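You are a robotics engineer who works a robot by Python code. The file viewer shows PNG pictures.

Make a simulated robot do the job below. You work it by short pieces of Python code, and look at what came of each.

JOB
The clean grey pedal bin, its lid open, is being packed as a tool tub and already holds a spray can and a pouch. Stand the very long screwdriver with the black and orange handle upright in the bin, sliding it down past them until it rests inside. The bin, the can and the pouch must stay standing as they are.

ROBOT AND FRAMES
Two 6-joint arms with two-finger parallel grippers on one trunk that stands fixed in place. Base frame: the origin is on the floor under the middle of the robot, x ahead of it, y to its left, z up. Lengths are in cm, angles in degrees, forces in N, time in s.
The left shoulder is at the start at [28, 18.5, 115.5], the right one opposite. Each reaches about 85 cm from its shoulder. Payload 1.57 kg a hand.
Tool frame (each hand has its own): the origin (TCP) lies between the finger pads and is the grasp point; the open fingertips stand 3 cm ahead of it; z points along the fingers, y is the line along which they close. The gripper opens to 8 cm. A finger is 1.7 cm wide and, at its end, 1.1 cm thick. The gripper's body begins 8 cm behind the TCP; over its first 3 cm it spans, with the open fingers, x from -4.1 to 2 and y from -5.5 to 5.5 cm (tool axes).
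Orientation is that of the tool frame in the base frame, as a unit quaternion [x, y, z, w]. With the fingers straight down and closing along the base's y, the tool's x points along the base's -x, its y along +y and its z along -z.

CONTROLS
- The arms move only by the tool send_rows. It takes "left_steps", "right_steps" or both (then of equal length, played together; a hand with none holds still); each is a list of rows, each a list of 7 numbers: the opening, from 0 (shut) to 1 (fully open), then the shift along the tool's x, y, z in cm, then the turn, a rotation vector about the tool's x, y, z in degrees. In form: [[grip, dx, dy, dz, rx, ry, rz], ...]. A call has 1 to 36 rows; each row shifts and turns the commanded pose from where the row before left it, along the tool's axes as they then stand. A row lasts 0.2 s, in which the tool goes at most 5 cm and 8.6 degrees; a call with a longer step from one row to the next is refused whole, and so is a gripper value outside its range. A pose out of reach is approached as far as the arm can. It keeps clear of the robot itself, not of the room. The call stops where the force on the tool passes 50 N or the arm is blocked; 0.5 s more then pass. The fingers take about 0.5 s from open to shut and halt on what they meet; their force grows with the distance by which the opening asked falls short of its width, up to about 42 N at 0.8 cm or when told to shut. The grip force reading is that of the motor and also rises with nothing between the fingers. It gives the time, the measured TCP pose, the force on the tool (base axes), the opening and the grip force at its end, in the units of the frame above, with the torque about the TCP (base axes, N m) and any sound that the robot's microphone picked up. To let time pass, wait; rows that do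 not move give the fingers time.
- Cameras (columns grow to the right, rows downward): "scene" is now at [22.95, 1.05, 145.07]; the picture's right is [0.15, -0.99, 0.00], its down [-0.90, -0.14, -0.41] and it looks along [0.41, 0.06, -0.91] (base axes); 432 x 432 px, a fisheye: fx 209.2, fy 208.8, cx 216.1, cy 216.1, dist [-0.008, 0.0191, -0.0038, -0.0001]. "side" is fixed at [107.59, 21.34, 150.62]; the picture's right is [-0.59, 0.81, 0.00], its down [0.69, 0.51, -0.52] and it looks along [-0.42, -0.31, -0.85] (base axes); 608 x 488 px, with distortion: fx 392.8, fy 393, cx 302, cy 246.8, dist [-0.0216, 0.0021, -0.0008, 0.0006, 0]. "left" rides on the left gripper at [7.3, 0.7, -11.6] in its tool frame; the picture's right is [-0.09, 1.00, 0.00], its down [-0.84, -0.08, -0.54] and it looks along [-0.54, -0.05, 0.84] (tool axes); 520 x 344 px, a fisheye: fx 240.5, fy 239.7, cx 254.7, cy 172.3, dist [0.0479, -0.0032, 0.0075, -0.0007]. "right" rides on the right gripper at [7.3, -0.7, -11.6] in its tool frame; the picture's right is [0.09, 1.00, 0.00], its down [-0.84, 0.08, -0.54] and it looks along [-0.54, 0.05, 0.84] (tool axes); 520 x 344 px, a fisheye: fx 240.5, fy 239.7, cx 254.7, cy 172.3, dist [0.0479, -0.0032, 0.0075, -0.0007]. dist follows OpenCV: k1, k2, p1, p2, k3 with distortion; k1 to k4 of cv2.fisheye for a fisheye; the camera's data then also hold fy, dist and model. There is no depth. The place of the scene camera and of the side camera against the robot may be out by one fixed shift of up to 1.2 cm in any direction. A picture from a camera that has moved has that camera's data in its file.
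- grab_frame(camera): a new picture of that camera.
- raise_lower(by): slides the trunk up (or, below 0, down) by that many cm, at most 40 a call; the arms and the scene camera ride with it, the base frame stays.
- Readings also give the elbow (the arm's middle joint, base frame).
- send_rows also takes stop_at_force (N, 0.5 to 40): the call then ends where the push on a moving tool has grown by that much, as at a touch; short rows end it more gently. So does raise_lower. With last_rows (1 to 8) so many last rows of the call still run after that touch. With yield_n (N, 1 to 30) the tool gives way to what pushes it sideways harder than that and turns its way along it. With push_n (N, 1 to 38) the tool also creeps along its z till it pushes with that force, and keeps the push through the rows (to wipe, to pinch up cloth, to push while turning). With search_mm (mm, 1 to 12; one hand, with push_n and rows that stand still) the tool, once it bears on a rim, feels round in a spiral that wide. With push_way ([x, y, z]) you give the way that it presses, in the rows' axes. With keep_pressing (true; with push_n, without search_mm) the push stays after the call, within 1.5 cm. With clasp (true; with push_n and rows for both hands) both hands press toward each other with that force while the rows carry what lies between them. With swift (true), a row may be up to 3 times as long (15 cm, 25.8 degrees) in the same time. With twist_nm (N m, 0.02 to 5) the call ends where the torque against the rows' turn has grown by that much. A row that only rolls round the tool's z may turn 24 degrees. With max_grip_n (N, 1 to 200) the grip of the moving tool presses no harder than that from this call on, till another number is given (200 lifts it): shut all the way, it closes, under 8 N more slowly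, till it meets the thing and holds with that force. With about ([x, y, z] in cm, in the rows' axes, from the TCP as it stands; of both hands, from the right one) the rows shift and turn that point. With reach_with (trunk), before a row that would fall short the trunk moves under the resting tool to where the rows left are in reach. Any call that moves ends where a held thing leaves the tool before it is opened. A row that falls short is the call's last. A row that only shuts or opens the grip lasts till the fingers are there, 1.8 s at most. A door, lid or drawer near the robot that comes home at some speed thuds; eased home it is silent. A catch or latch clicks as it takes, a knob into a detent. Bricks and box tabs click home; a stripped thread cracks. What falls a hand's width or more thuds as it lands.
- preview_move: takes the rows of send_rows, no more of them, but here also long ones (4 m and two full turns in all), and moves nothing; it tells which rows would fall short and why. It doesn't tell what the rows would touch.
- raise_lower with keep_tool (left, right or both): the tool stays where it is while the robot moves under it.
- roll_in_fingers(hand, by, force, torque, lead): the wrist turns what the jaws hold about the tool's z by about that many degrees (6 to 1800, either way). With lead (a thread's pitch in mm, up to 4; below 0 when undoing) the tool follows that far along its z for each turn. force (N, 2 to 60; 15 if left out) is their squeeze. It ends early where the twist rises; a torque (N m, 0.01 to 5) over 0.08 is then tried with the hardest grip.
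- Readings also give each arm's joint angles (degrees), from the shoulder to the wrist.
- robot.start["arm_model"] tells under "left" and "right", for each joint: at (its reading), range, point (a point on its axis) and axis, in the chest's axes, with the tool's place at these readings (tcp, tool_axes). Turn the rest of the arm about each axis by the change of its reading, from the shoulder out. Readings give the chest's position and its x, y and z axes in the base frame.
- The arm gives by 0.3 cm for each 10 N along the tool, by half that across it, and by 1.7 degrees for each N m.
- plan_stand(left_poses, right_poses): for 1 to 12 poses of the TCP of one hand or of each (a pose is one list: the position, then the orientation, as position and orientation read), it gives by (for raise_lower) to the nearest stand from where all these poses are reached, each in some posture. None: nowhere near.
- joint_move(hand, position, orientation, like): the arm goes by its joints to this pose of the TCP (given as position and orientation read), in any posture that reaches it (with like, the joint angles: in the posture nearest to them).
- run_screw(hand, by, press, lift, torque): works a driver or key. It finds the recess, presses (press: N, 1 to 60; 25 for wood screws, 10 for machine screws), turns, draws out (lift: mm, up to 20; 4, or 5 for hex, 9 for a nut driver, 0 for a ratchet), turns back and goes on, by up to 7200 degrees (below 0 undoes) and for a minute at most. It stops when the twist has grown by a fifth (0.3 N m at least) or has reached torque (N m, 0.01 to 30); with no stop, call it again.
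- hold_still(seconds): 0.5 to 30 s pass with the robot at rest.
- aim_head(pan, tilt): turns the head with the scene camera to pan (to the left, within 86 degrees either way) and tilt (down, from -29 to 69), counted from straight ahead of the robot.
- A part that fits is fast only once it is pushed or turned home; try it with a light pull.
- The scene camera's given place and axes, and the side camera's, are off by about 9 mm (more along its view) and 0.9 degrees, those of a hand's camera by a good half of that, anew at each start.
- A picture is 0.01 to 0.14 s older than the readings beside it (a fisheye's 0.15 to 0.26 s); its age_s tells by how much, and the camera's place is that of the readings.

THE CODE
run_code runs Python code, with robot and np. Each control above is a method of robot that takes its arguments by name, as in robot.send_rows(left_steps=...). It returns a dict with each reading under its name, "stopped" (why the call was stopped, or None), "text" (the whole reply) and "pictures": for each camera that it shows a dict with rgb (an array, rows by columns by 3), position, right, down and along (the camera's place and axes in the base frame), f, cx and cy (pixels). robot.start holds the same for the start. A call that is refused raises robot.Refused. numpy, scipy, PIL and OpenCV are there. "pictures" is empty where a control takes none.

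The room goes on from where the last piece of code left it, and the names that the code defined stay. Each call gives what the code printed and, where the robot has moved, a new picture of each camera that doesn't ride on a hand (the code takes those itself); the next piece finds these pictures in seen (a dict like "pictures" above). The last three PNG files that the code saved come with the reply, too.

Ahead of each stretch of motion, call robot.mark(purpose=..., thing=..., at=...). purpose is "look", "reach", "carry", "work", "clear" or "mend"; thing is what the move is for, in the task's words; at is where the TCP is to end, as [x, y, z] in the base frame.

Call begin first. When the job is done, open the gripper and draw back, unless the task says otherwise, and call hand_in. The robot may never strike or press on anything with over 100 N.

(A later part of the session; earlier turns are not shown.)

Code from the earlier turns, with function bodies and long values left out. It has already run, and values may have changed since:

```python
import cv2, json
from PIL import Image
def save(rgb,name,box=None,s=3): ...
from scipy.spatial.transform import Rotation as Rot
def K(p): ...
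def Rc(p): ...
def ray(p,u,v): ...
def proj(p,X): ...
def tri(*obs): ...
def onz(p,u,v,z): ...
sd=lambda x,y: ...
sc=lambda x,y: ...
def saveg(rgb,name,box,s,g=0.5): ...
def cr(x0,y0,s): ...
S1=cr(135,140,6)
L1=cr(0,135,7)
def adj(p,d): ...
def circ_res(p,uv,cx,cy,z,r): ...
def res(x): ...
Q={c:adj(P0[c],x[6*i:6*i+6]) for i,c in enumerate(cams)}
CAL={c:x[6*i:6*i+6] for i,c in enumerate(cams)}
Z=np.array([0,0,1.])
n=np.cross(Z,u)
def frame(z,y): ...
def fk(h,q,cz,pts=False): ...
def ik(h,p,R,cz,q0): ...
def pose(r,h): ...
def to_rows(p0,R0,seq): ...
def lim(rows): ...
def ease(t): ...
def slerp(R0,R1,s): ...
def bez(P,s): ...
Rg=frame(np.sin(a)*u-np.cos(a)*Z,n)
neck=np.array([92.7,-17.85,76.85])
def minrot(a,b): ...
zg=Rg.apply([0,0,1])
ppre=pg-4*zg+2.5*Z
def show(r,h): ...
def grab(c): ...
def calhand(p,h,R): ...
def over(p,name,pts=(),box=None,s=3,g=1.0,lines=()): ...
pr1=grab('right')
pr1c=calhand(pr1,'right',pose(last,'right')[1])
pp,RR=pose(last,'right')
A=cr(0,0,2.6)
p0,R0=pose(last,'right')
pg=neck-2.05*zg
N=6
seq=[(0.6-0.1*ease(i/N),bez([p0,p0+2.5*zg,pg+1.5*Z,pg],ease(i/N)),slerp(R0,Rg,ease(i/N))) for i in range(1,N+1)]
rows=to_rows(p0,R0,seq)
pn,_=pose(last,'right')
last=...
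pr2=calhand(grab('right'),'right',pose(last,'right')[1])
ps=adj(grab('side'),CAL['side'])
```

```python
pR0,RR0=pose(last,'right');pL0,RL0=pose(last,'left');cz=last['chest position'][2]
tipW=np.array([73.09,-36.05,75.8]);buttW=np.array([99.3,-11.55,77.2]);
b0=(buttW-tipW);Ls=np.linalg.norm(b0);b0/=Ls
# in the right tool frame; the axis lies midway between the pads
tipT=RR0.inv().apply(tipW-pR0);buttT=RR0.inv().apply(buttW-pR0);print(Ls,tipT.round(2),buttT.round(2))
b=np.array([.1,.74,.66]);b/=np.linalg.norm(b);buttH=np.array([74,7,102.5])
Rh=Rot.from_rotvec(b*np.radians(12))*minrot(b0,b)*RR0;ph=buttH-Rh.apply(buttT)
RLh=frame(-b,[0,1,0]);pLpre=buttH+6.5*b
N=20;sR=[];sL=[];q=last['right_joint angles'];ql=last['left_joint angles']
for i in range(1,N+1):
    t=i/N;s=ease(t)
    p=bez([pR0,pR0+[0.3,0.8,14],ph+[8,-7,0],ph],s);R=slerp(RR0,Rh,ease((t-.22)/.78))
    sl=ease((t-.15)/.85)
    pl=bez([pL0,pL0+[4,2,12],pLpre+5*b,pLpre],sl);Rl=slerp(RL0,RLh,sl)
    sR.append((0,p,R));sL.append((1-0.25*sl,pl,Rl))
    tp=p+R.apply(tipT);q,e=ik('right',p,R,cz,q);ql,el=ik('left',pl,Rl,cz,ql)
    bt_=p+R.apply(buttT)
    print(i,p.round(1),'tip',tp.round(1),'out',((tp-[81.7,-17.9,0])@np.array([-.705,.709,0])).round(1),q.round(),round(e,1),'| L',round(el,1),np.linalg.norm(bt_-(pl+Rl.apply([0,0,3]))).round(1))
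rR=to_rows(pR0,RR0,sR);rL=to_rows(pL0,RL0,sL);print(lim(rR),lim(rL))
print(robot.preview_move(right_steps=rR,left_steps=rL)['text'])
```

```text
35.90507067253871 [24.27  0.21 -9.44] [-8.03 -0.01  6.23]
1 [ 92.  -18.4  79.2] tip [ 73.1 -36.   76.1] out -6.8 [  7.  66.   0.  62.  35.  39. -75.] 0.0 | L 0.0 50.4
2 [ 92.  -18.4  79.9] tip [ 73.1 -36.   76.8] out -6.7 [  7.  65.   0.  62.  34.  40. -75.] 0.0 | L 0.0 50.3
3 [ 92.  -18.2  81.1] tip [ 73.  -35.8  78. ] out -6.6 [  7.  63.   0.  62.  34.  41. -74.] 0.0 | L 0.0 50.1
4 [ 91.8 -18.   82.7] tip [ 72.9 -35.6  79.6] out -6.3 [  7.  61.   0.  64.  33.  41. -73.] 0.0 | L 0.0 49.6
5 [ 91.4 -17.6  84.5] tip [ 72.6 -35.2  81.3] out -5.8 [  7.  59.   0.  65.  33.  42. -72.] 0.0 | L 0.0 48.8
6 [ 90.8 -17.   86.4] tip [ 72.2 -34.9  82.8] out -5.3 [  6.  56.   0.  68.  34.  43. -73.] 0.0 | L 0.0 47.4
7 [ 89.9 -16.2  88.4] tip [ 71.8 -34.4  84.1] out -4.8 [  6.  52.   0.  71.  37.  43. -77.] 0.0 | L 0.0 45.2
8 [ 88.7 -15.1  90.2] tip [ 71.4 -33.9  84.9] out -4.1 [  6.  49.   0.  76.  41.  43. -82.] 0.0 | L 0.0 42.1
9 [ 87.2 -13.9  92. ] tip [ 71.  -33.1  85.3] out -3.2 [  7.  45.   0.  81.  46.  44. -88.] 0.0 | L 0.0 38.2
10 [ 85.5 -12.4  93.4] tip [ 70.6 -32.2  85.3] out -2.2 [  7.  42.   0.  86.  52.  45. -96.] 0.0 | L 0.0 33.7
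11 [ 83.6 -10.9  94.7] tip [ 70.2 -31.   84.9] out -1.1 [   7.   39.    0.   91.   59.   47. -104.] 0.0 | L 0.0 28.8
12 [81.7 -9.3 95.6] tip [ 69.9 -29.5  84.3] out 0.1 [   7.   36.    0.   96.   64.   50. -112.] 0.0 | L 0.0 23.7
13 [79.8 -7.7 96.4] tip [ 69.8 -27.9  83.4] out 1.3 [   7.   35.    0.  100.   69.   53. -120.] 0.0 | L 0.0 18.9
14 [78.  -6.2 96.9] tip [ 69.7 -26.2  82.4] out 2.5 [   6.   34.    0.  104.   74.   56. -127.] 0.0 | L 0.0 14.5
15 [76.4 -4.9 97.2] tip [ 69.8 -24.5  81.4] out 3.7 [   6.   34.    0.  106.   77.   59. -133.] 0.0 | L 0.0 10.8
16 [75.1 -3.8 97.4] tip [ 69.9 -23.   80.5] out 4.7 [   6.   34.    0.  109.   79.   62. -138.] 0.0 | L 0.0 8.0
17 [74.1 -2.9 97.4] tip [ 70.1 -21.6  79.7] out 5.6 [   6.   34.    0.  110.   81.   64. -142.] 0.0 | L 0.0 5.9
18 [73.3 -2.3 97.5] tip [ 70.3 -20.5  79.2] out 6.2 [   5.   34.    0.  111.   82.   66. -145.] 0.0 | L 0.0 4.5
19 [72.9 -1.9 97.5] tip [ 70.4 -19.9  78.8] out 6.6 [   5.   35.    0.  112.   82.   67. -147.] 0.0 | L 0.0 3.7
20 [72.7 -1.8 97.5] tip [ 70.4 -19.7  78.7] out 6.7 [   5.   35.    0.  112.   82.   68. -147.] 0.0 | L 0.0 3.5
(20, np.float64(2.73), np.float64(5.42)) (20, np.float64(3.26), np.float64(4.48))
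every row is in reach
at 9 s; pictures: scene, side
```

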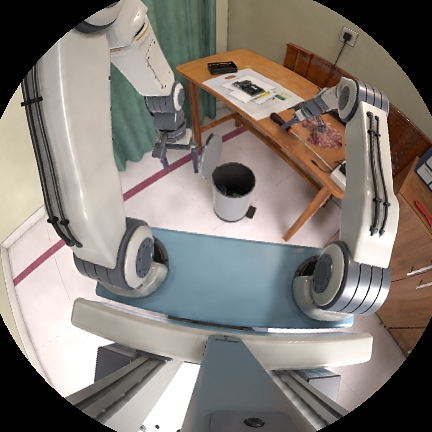

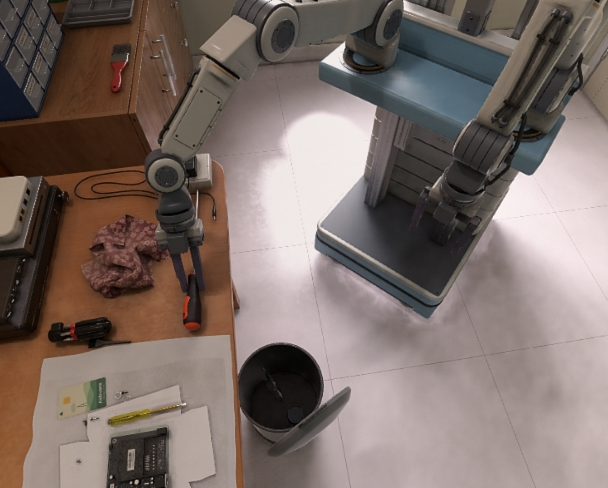

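```python
N=18;sR=[];sL=[]
for i in range(1,N+1):
    t=i/N;s=ease(t)
    p=bez([pR0,pR0+[1.0,1.5,14],ph+[8,-7,0],ph],s);R=slerp(RR0,Rh,ease((t-.22)/.78))
    sl=ease((t-.15)/.85)
    sR.append((0,p,R));sL.append((1-0.25*sl,bez([pL0,pL0+[4,2,12],pLpre+5*b,pLpre],sl),slerp(RL0,RLh,sl)))
rR=to_rows(pR0,RR0,sR);rL=to_rows(pL0,RL0,sL);print(lim(rR),lim(rL))
robot.mark(purpose="carry",thing="very long screwdriver",at=[float(v) for v in ph.round(1)])
last=robot.send_rows(right_steps=rR,left_steps=rL);show(last,'right');show(last,'left');print(ph,pLpre)
pR,RR=pose(last,'right');pL,RL=pose(last,'left')
pts=[pR+RR.apply(buttT),pR+RR.apply(tipT),pR+RR.apply(buttT+(tipT-buttT)*11.9/Ls)]
pr3=calhand(grab('right'),'right',RR);pl3=calhand(grab('left'),'left',RL);ps3=adj(grab('side'),CAL['side'])
over(pr3,'a.png',pts,None,2.6,0.8);over(pl3,'b.png',pts,None,2.6,0.8);over(ps3,'c.png',pts+[pL+RL.apply([0,y,3]) for y in(-3.55,3.55)],(200,70,480,260),5,0.8)
```

```text
(18, np.float64(3.04), np.float64(5.99)) (18, np.float64(3.61), np.float64(4.97))
None 13.2 {'position': [72.69, -1.83, 97.72], 'orientation': [-0.546, 0.625, 0.343, 0.44], 'force': [-0.4, -0.4, -1.5], 'torque': [0.0, 0.02, 0.02], 'grip_width': 2.28, 'finger_force': 41.9, 'joint angles': [5.3, 34.8, 0.0, 111.3, 81.8, 68.5, -146.7], 'elbow': [49.53, -20.28, 128.18]}
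None 13.2 {'position': [74.71, 11.66, 106.85], 'orientation': [-0.029, 0.912, -0.404, -0.068], 'force': [-0.6, 0.5, 0.3], 'torque': [-0.01, -0.01, -0.01], 'grip_width': 6.02, 'finger_force': 0.0, 'joint angles': [11.4, 34.0, 0.0, 76.7, 44.9, 89.6, -16.4], 'elbow': [49.08, 22.89, 128.53]}
[72.71659089 -1.7511063  97.48267008] [ 74.65222134  11.82643788 106.80466081]
at 13 s; pictures: scene, side, a.png, b.png, c.png
```

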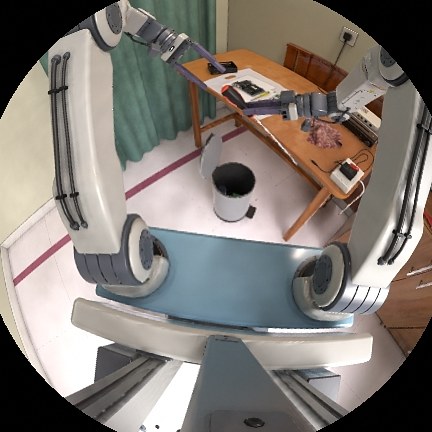

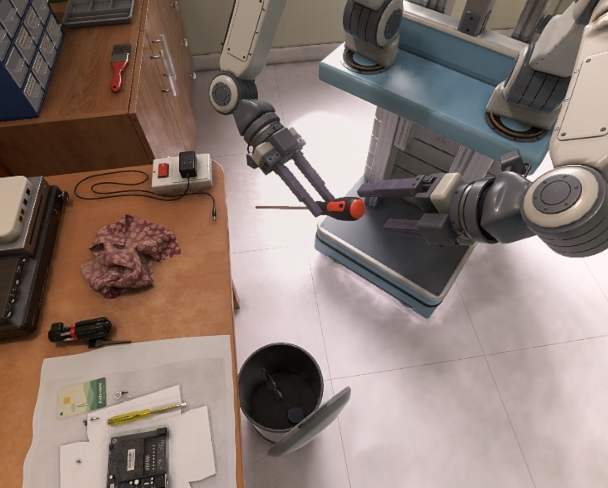

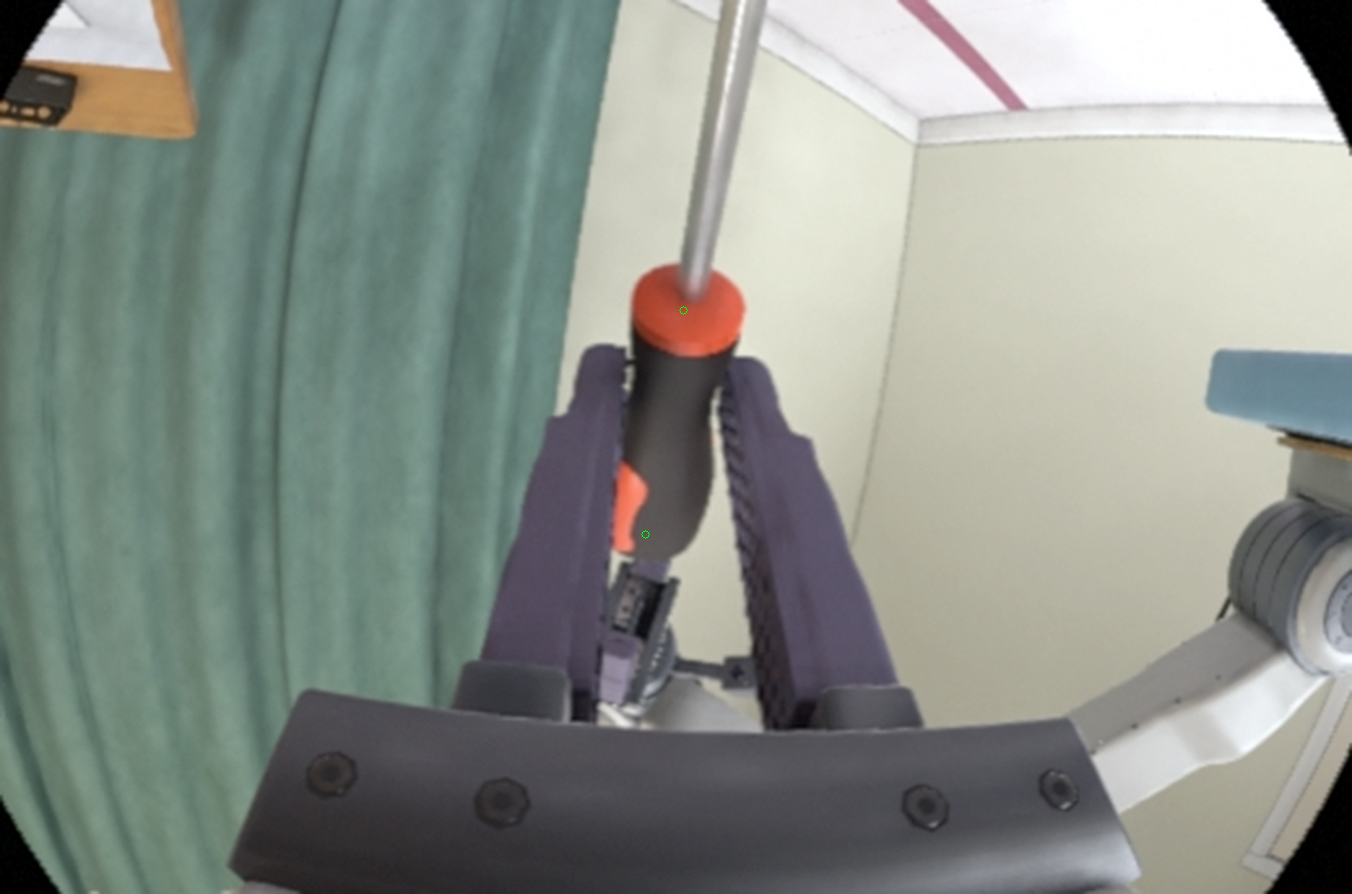

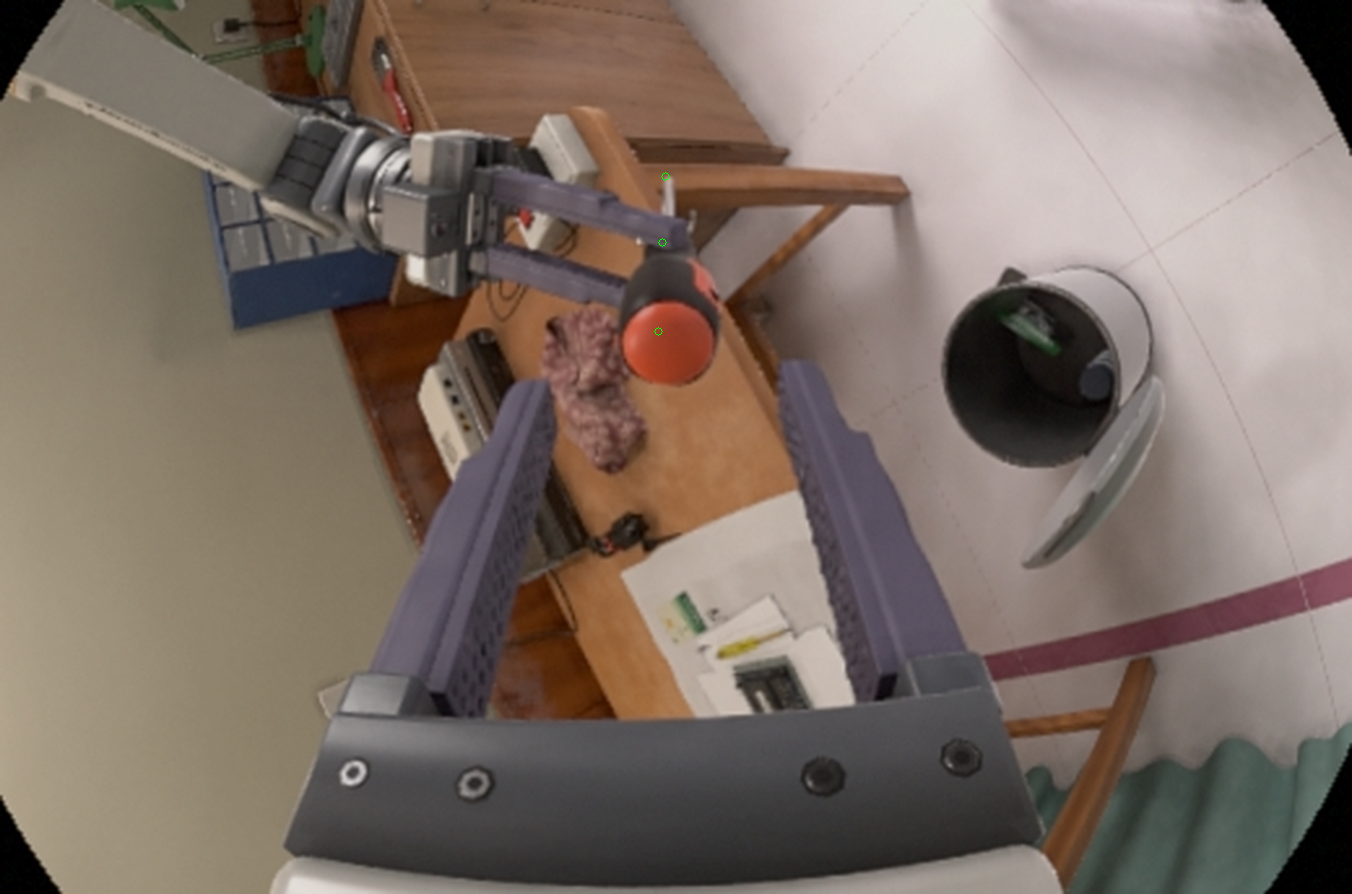

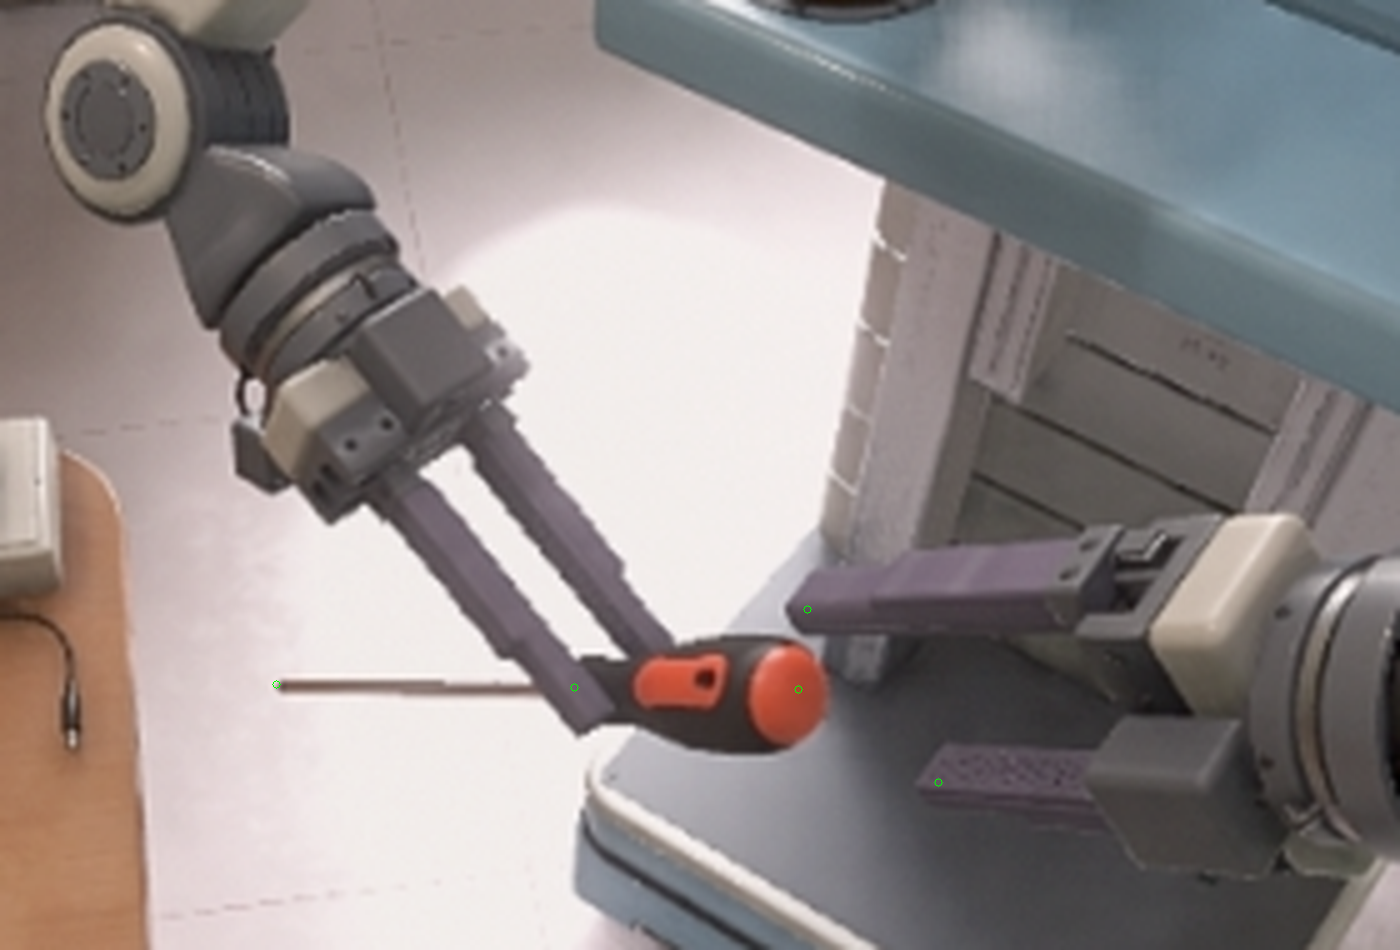

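```python
raw=grab('left')
for nm,p in(('raw',raw),('cal',pl3)):
    print(nm,(proj(p,[pL+RL.apply([x,y,3]) for y in(-3.01,3.01) for x in (.6,-.6)])*2.6+1.3).round())
S3=cr(200,70,5)
for nm,p in(('raw',raw),('cal',pl3)):
    X,e=tri((p,*A(667,343)),(ps3,*S3(790,695)));print(nm,'cap',X,e,RL.inv().apply(X-pL).round(2))
    X,e=tri((p,*A(668,177)),(ps3,*S3(279,686)));print(nm,'tip',X,e,RL.inv().apply(X-pL).round(2))
print('pred',[RL.inv().apply(X-pL).round(2) for X in pts])
over(pl3,'a.png',pts,(200,50,320,170),8,0.7)
sc3=adj(grab('scene'),CAL['scene']);over(sc3,'b.png',pts+[pL+RL.apply([0,y,3]) for y in(-3.55,3.55)],(170,40,320,180),7,0.8)
```

```text
raw [[544. 376.]
 [552. 416.]
 [775. 357.]
 [775. 398.]]
cal [[552. 371.]
 [559. 408.]
 [772. 353.]
 [772. 392.]]
raw cap [ 74.2    6.87 102.5 ] [0.17, 0.17] [-0.15  0.02  6.49]
raw tip [ 70.45 -19.41  78.59] [0.2, 0.2] [-2.000e-02  2.800e-01  4.221e+01]
cal cap [ 74.29   6.9  102.62] [0.17, 0.17] [-0.22 -0.05  6.38]
cal tip [ 70.45 -19.42  78.79] [0.07, 0.07] [1.000e-02 1.300e-01 4.209e+01]
pred [array([ 0.17, -0.15,  6.3 ]), array([ 5.000e-02, -3.000e-02,  4.221e+01]), array([ 0.13, -0.11, 18.2 ])]
at 13 s; pictures: a.png, b.png
```

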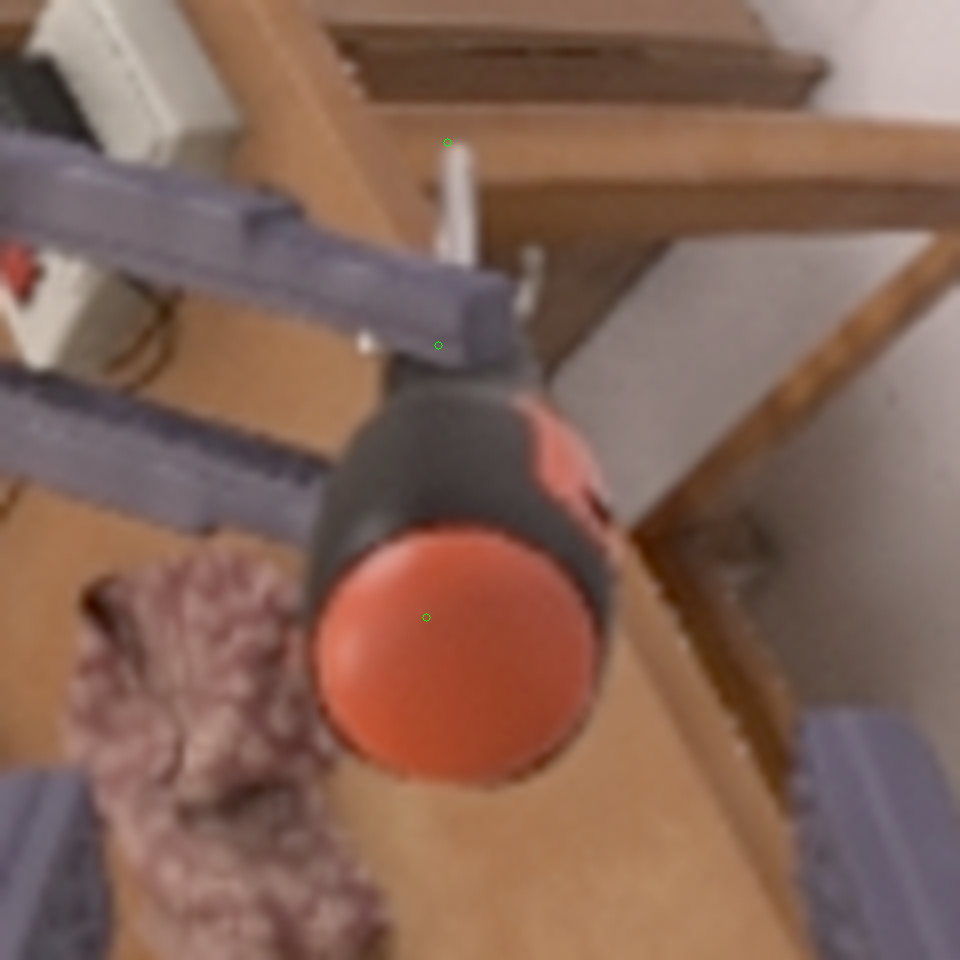

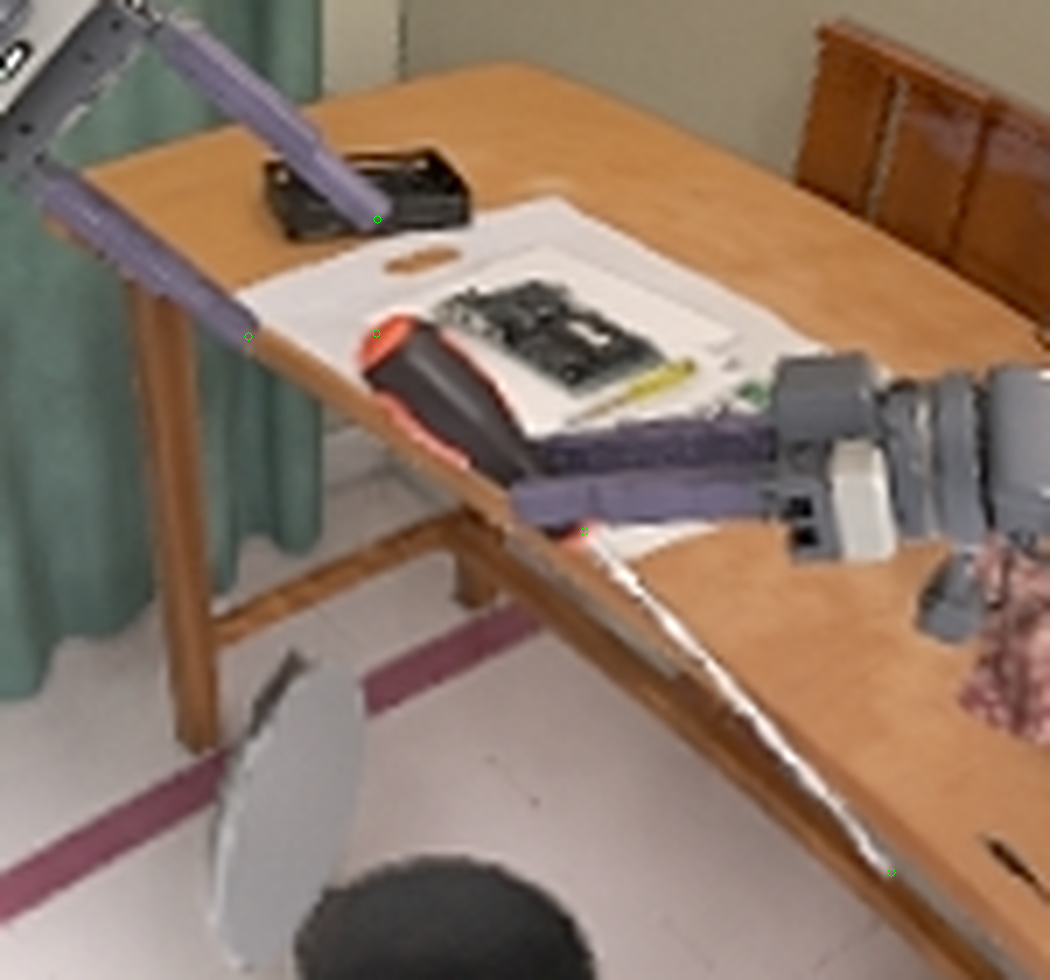

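```python
d=np.array([-0.1,-0.03,8.65]);N=6
robot.mark(purpose="reach",thing="very long screwdriver's handle",at=[float(v) for v in (pL+RL.apply(d)).round(1)])
rows=[[0.75-0.1*ease(i/N)]+list(map(float,d*(ease(i/N)-ease((i-1)/N))))+[0,0,0] for i in range(1,N+1)]
rows+=[[0.62,0,0,0,0,0,0],[0,0,0,0,0,0,0]]
last=robot.send_rows(left_steps=rows);show(last,'left');show(last,'right')
pR,RR=pose(last,'right');pL,RL=pose(last,'left')
pts=[pR+RR.apply(buttT),pR+RR.apply(tipT)]
pl4=calhand(grab('left'),'left',RL);ps4=adj(grab('side'),CAL['side'])
over(pl4,'b.png',pts,None,2.6,0.8);over(ps4,'c.png',pts,(200,70,480,260),5,0.8)
```

```text
None 16.0 {'position': [73.7, 5.23, 100.91], 'orientation': [-0.03, 0.913, -0.401, -0.069], 'force': [-0.3, 2.6, -0.9], 'mean force': [-0.52, 1.67, 0.14], 'torque': [0.15, 0.02, 0.03], 'grip_width': 3.47, 'finger_force': 42.1, 'joint angles': [3.9, 34.6, 0.0, 87.4, 48.3, 77.0, -19.9], 'elbow': [49.32, 20.05, 128.52]}
None 16.0 {'position': [72.63, -1.93, 97.65], 'orientation': [-0.545, 0.625, 0.34, 0.444], 'force': [1.9, -1.9, 0.1], 'mean force': [0.34, -1.5, -0.31], 'torque': [0.07, 0.02, -0.07], 'grip_width': 2.28, 'finger_force': 41.7, 'joint angles': [5.4, 34.8, 0.0, 111.5, 82.1, 68.6, -147.3], 'elbow': [49.6, -20.43, 128.22]}
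at 16 s; pictures: scene, side, b.png, c.png
```

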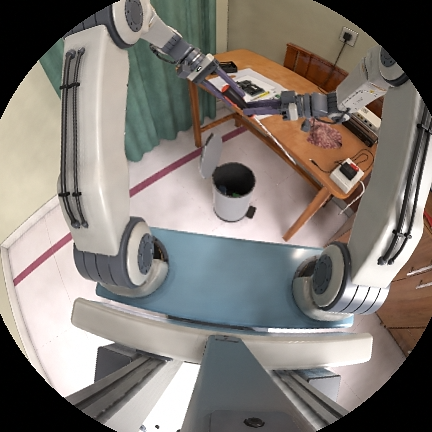

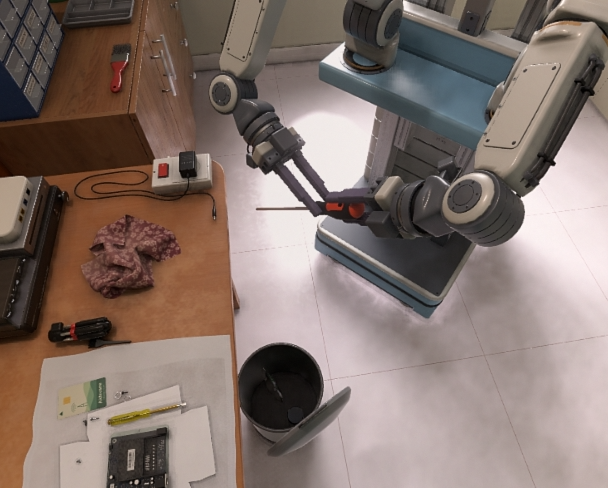

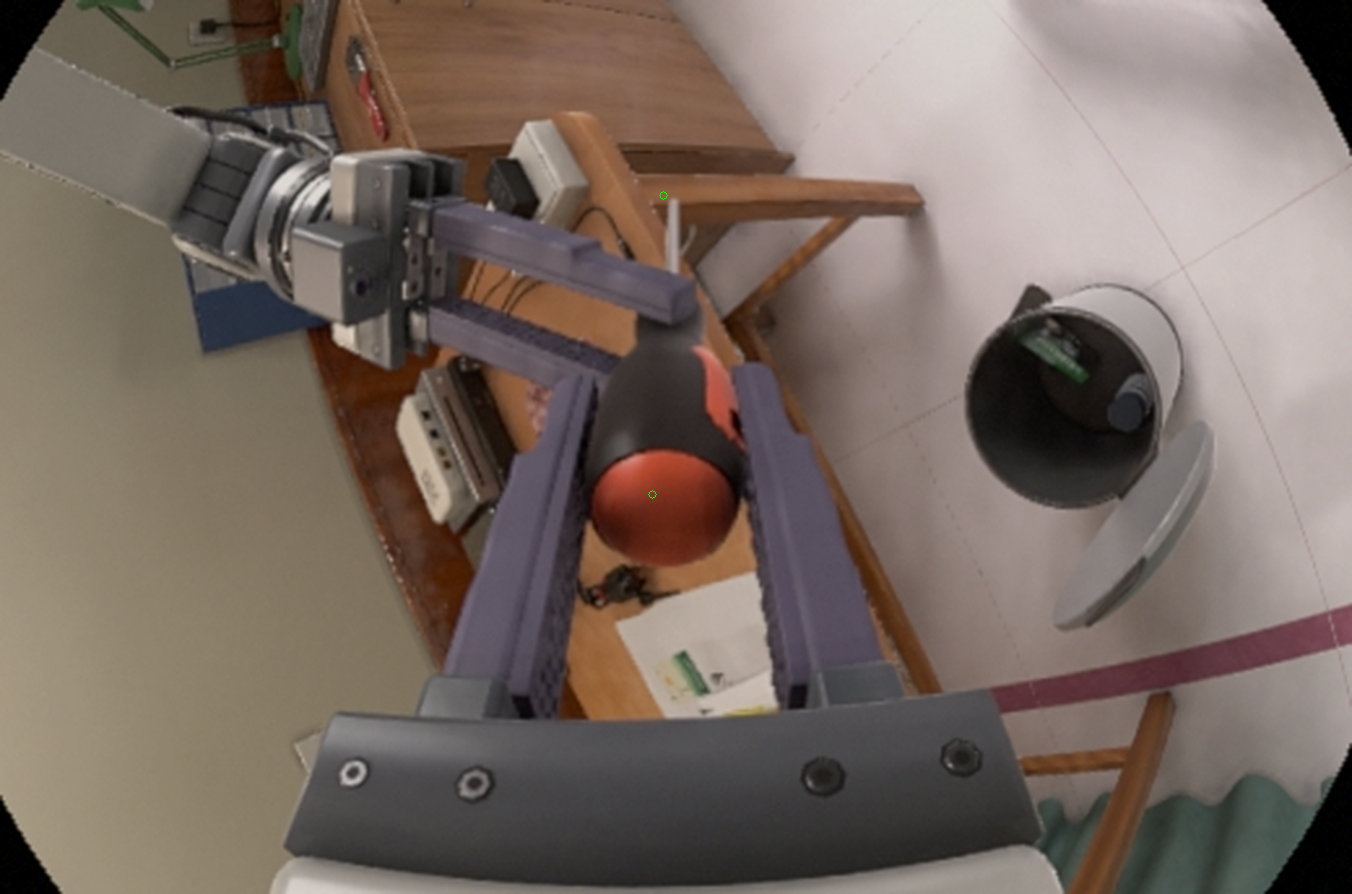

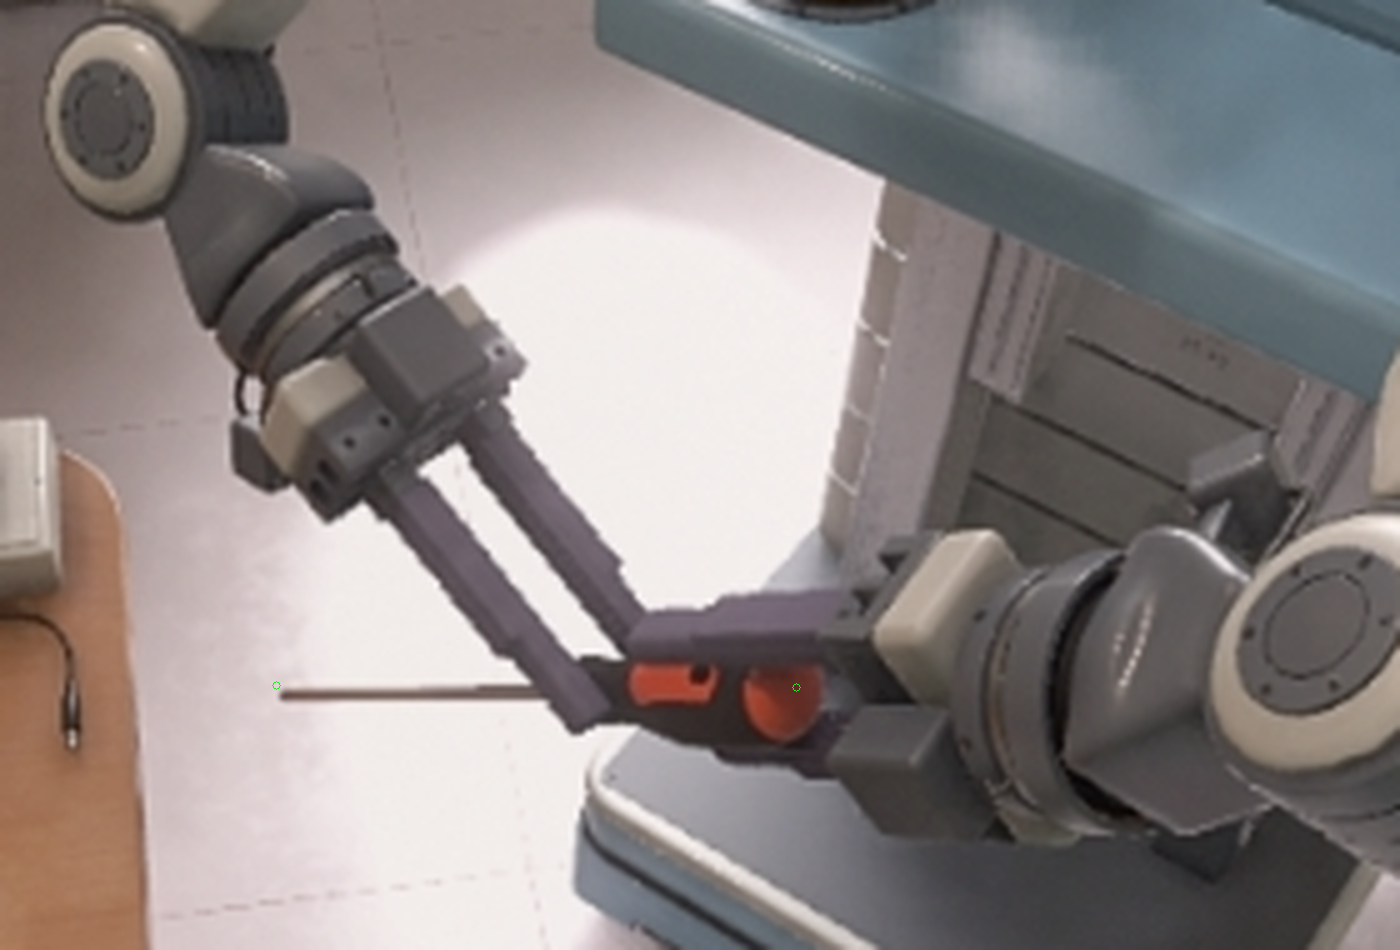

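```python
BC=np.array([91.55,1.4,0]);w=np.array([-.97,.243,0]);w/=np.linalg.norm(w);tg=np.cross(w,Z);print(tg)
lean=np.radians(11.7);bf=np.sin(lean)*w+np.cos(lean)*Z
tipL=np.array([-.3,.45,33.5])
RF=frame(-bf,tg)
tipA=BC+7.0*w+64.5*Z;pA=tipA-RF.apply(tipL);print(pA,tipA)
Rdef=Rot.from_quat([0,1,0,0]);RRp=slerp(RR,Rdef,.45);pRp=np.array([60,-16,101.5]);zR=RR.apply([0,0,1])
NR=13;sR=[(0.6,pR,RR)];q=last['right_joint angles']
for i in range(1,NR+1):
    t=i/NR;p=bez([pR,pR-9*zR,pRp+[5,3,0],pRp],ease(t));R=slerp(RR,RRp,ease((t-.2)/.8));sR.append((0.6,p,R))
NL=15;off=5;sL=[(0,pL,RL)]*off;ql=last['left_joint angles']
for i in range(1,NL+1):
    s=ease(i/NL);sL.append((0,pL+(pA-pL)*s,slerp(RL,RF,s)))
sR+=[sR[-1]]*(len(sL)-len(sR))
for (g,p,R),(g2,pl,Rl) in zip(sR,sL):
    q,e=ik('right',p,R,cz,q);ql,el=ik('left',pl,Rl,cz,ql);tp=pl+Rl.apply(tipL)
    ax=Rl.apply([0,0,1]);ft=p+R.apply([0,0,3]);cam=p+R.apply([7.3,-.7,-11.6])
    print(p.round(1),q.round(),round(e,1),'| tip',tp.round(1),'out',((tp-[81.7,-17.9,0])@np.array([-.705,.709,0])).round(1),round(el,1),'finger',np.linalg.norm(np.cross(ft-pl,ax)).round(1),'cam',np.linalg.norm(np.cross(cam-pl,ax)).round(1),cam.round())
print(ql.round(),fk('right',q,cz,True)[2][[3,5]].round())
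rR=to_rows(pR,RR,sR);rL=to_rows(pL,RL,sL);print(lim(rR),lim(rL))
print(robot.preview_move(right_steps=rR,left_steps=rL)['text'])
```

```text
[ 0.2430062   0.97002474 -0.        ]
[77.77577175  4.38675148 97.24312797] [84.75982685  3.10104338 64.5       ]
[72.6 -1.9 97.6] [   5.   35.    0.  112.   82.   69. -148.] 0.0 | tip [ 70.5 -19.1  78.1] out 7.0 0.0 finger 0.3 cam 9.7 [ 71. -15.  95.]
[72.6 -2.3 97.8] [   6.   35.    0.  112.   82.   69. -147.] 0.0 | tip [ 70.5 -19.1  78.1] out 7.0 0.0 finger 0.1 cam 10.1 [ 71. -16.  95.]
[72.3 -3.3 98.2] [   7.   34.    0.  112.   80.   70. -147.] 0.0 | tip [ 70.5 -19.1  78.1] out 7.0 0.0 finger 1.1 cam 11.0 [ 71. -17.  96.]
[71.8 -4.8 98.8] [  10.   33.    0.  113.   79.   71. -147.] 0.0 | tip [ 70.5 -19.1  78.1] out 7.0 0.0 finger 2.6 cam 12.5 [ 70. -18.  96.]
[71.  -6.5 99.5] [  12.   30.    0.  114.   76.   71. -145.] 0.0 | tip [ 70.5 -19.1  78.1] out 7.0 0.0 finger 4.3 cam 14.5 [ 69. -20.  97.]
[ 69.9  -8.4 100.1] [  15.   27.    0.  117.   74.   70. -142.] 0.0 | tip [ 70.6 -18.9  77.9] out 7.1 0.0 finger 6.4 cam 17.1 [ 67. -22.  98.]
[ 68.4 -10.1 100.6] [  17.   23.    0.  121.   72.   68. -138.] 0.0 | tip [ 70.9 -18.4  77.1] out 7.3 0.0 finger 8.7 cam 20.4 [ 65. -23. 100.]
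[ 66.7 -11.6 101. ] [  19.   18.    0.  124.   70.   65. -132.] 0.0 | tip [ 71.4 -17.4  75.9] out 7.6 0.0 finger 11.2 cam 24.2 [ 62. -25. 101.]
[ 65.  -12.9 101.3] [  20.   13.    0.  128.   67.   61. -126.] 0.0 | tip [ 72.2 -16.   74.4] out 8.0 0.0 finger 13.9 cam 28.2 [ 59. -25. 102.]
[ 63.3 -14.  101.4] [  21.    8.    0.  131.   63.   58. -118.] 0.0 | tip [ 73.2 -14.3  72.6] out 8.6 0.0 finger 16.6 cam 32.0 [ 57. -26. 103.]
[ 61.9 -14.9 101.5] [  22.    4.    0.  133.   59.   55. -111.] 0.0 | tip [ 74.4 -12.2  70.9] out 9.2 0.0 finger 19.2 cam 35.2 [ 55. -26. 104.]
[ 60.9 -15.5 101.5] [  22.    1.    0.  134.   56.   53. -104.] 0.0 | tip [75.7 -9.9 69.2] out 9.8 0.0 finger 21.4 cam 37.7 [ 53. -26. 105.]
[ 60.2 -15.9 101.5] [  22.   -1.    0.  135.   54.   52. -100.] 0.0 | tip [77.3 -7.5 67.7] out 10.5 0.0 finger 23.1 cam 39.3 [ 52. -26. 106.]
[ 60.  -16.  101.5] [ 22.  -1.   0. 135.  53.  52. -99.] 0.0 | tip [78.9 -5.1 66.6] out 11.1 0.0 finger 24.1 cam 40.1 [ 52. -26. 106.]
[ 60.  -16.  101.5] [ 22.  -1.   0. 135.  53.  52. -99.] 0.0 | tip [80.4 -2.8 65.7] out 11.6 0.0 finger 24.6 cam 40.2 [ 52. -26. 106.]
[ 60.  -16.  101.5] [ 22.  -1.   0. 135.  53.  52. -99.] 0.0 | tip [81.8 -0.8 65.1] out 12.0 0.0 finger 24.9 cam 40.1 [ 52. -26. 106.]
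[ 60.  -16.  101.5] [ 22.  -1.   0. 135.  53.  52. -99.] 0.0 | tip [83.1  0.8 64.8] out 12.3 0.0 finger 24.9 cam 39.8 [ 52. -26. 106.]
[ 60.  -16.  101.5] [ 22.  -1.   0. 135.  53.  52. -99.] 0.0 | tip [84.   2.1 64.6] out 12.6 0.0 finger 24.9 cam 39.5 [ 52. -26. 106.]
[ 60.  -16.  101.5] [ 22.  -1.   0. 135.  53.  52. -99.] 0.0 | tip [84.6  2.8 64.5] out 12.7 0.0 finger 24.9 cam 39.3 [ 52. -26. 106.]
[ 60.  -16.  101.5] [ 22.  -1.   0. 135.  53.  52. -99.] 0.0 | tip [84.8  3.1 64.5] out 12.7 0.0 finger 24.9 cam 39.2 [ 52. -26. 106.]
[-16.  31.   0.  88.  -1.  50.   2.] [[ 31. -20. 136.]
 [ 52. -28. 119.]]
(20, np.float64(2.33), np.float64(6.92)) (20, np.float64(0.58), np.float64(5.52))
every row is in reach
at 16 s; pictures: scene, side
```

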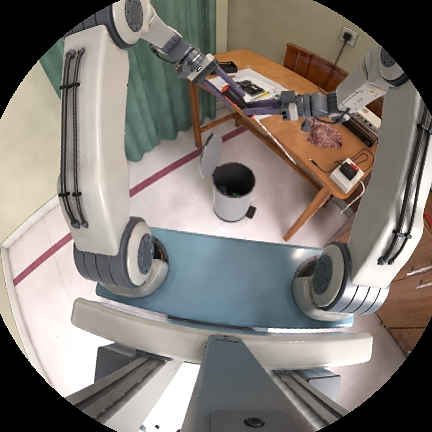

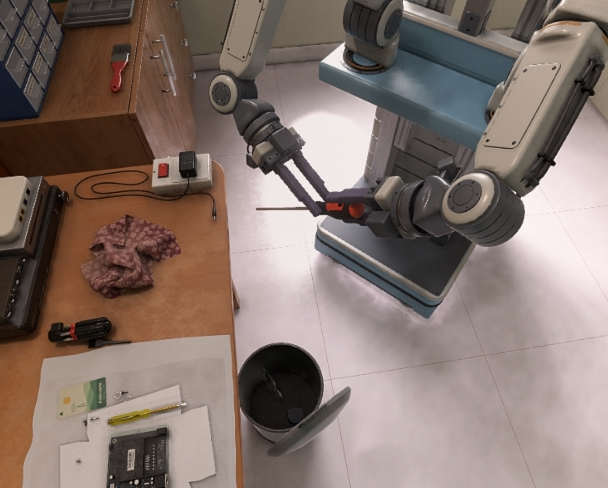

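```python
robot.mark(purpose="clear",thing="very long screwdriver",at=[float(v) for v in pRp])
last=robot.send_rows(right_steps=rR[:1]);show(last,'right');show(last,'left')
assert last['stopped'] is None and last['left_grip_width']>3.2 and last['right_grip_width']>4
robot.mark(purpose="carry",thing="very long screwdriver",at=[float(v) for v in (pA-25*Z).round(1)])
last=robot.send_rows(right_steps=rR[1:],left_steps=rL[1:]);show(last,'right');show(last,'left')
pL,RL=pose(last,'left')
pts=[pL+RL.apply(tipL),pL+RL.apply(tipL*.3)]
circ=lambda z,r:[BC+[r*np.cos(a),r*np.sin(a),z] for a in np.linspace(0,2*np.pi,60)]
pl5=calhand(grab('left'),'left',RL);ps5=adj(grab('side'),CAL['side'])
over(pl5,'b.png',pts,None,2.6,0.7,[circ(34.6,12.3)]);over(ps5,'c.png',pts,(220,150,440,470),4,0.7)
```

```text
None 16.6 {'position': [72.62, -1.86, 97.52], 'orientation': [-0.548, 0.625, 0.338, 0.441], 'force': [-0.6, 0.0, -0.2], 'mean force': [0.28, -0.85, -0.08], 'torque': [0.01, -0.03, 0.05], 'grip_width': 4.77, 'finger_force': 0.0, 'joint angles': [5.2, 34.7, 0.0, 111.6, 82.1, 68.0, -147.3], 'elbow': [49.45, -20.34, 128.49]}
None 16.6 {'position': [73.71, 5.15, 101.05], 'orientation': [-0.03, 0.913, -0.402, -0.068], 'force': [-0.5, 0.2, 0.4], 'mean force': [-0.44, 0.83, -0.26], 'torque': [0.11, 0.0, -0.03], 'grip_width': 3.47, 'finger_force': 42.0, 'joint angles': [3.8, 34.6, 0.0, 87.4, 48.4, 77.0, -19.9], 'elbow': [49.78, 19.77, 128.24]}
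None 21.0 {'position': [60.25, -15.94, 101.57], 'orientation': [-0.331, 0.882, 0.202, 0.267], 'force': [-0.4, 0.3, 0.5], 'torque': [0.03, -0.04, 0.02], 'grip_width': 4.77, 'finger_force': 0.0, 'joint angles': [20.8, -1.4, 0.0, 134.7, 52.3, 51.5, -97.6], 'elbow': [30.82, -19.41, 136.15]}
None 21.0 {'position': [78.02, 4.53, 97.39], 'orientation': [0.119, 0.988, -0.014, 0.102], 'force': [-0.6, 0.5, -0.2], 'torque': [0.03, 0.0, -0.02], 'grip_width': 3.47, 'finger_force': 41.8, 'joint angles': [-15.7, 30.7, 0.0, 87.0, -0.1, 50.4, 2.0], 'elbow': [46.93, 12.89, 129.96]}
at 21 s; pictures: scene, side, b.png, c.png
```

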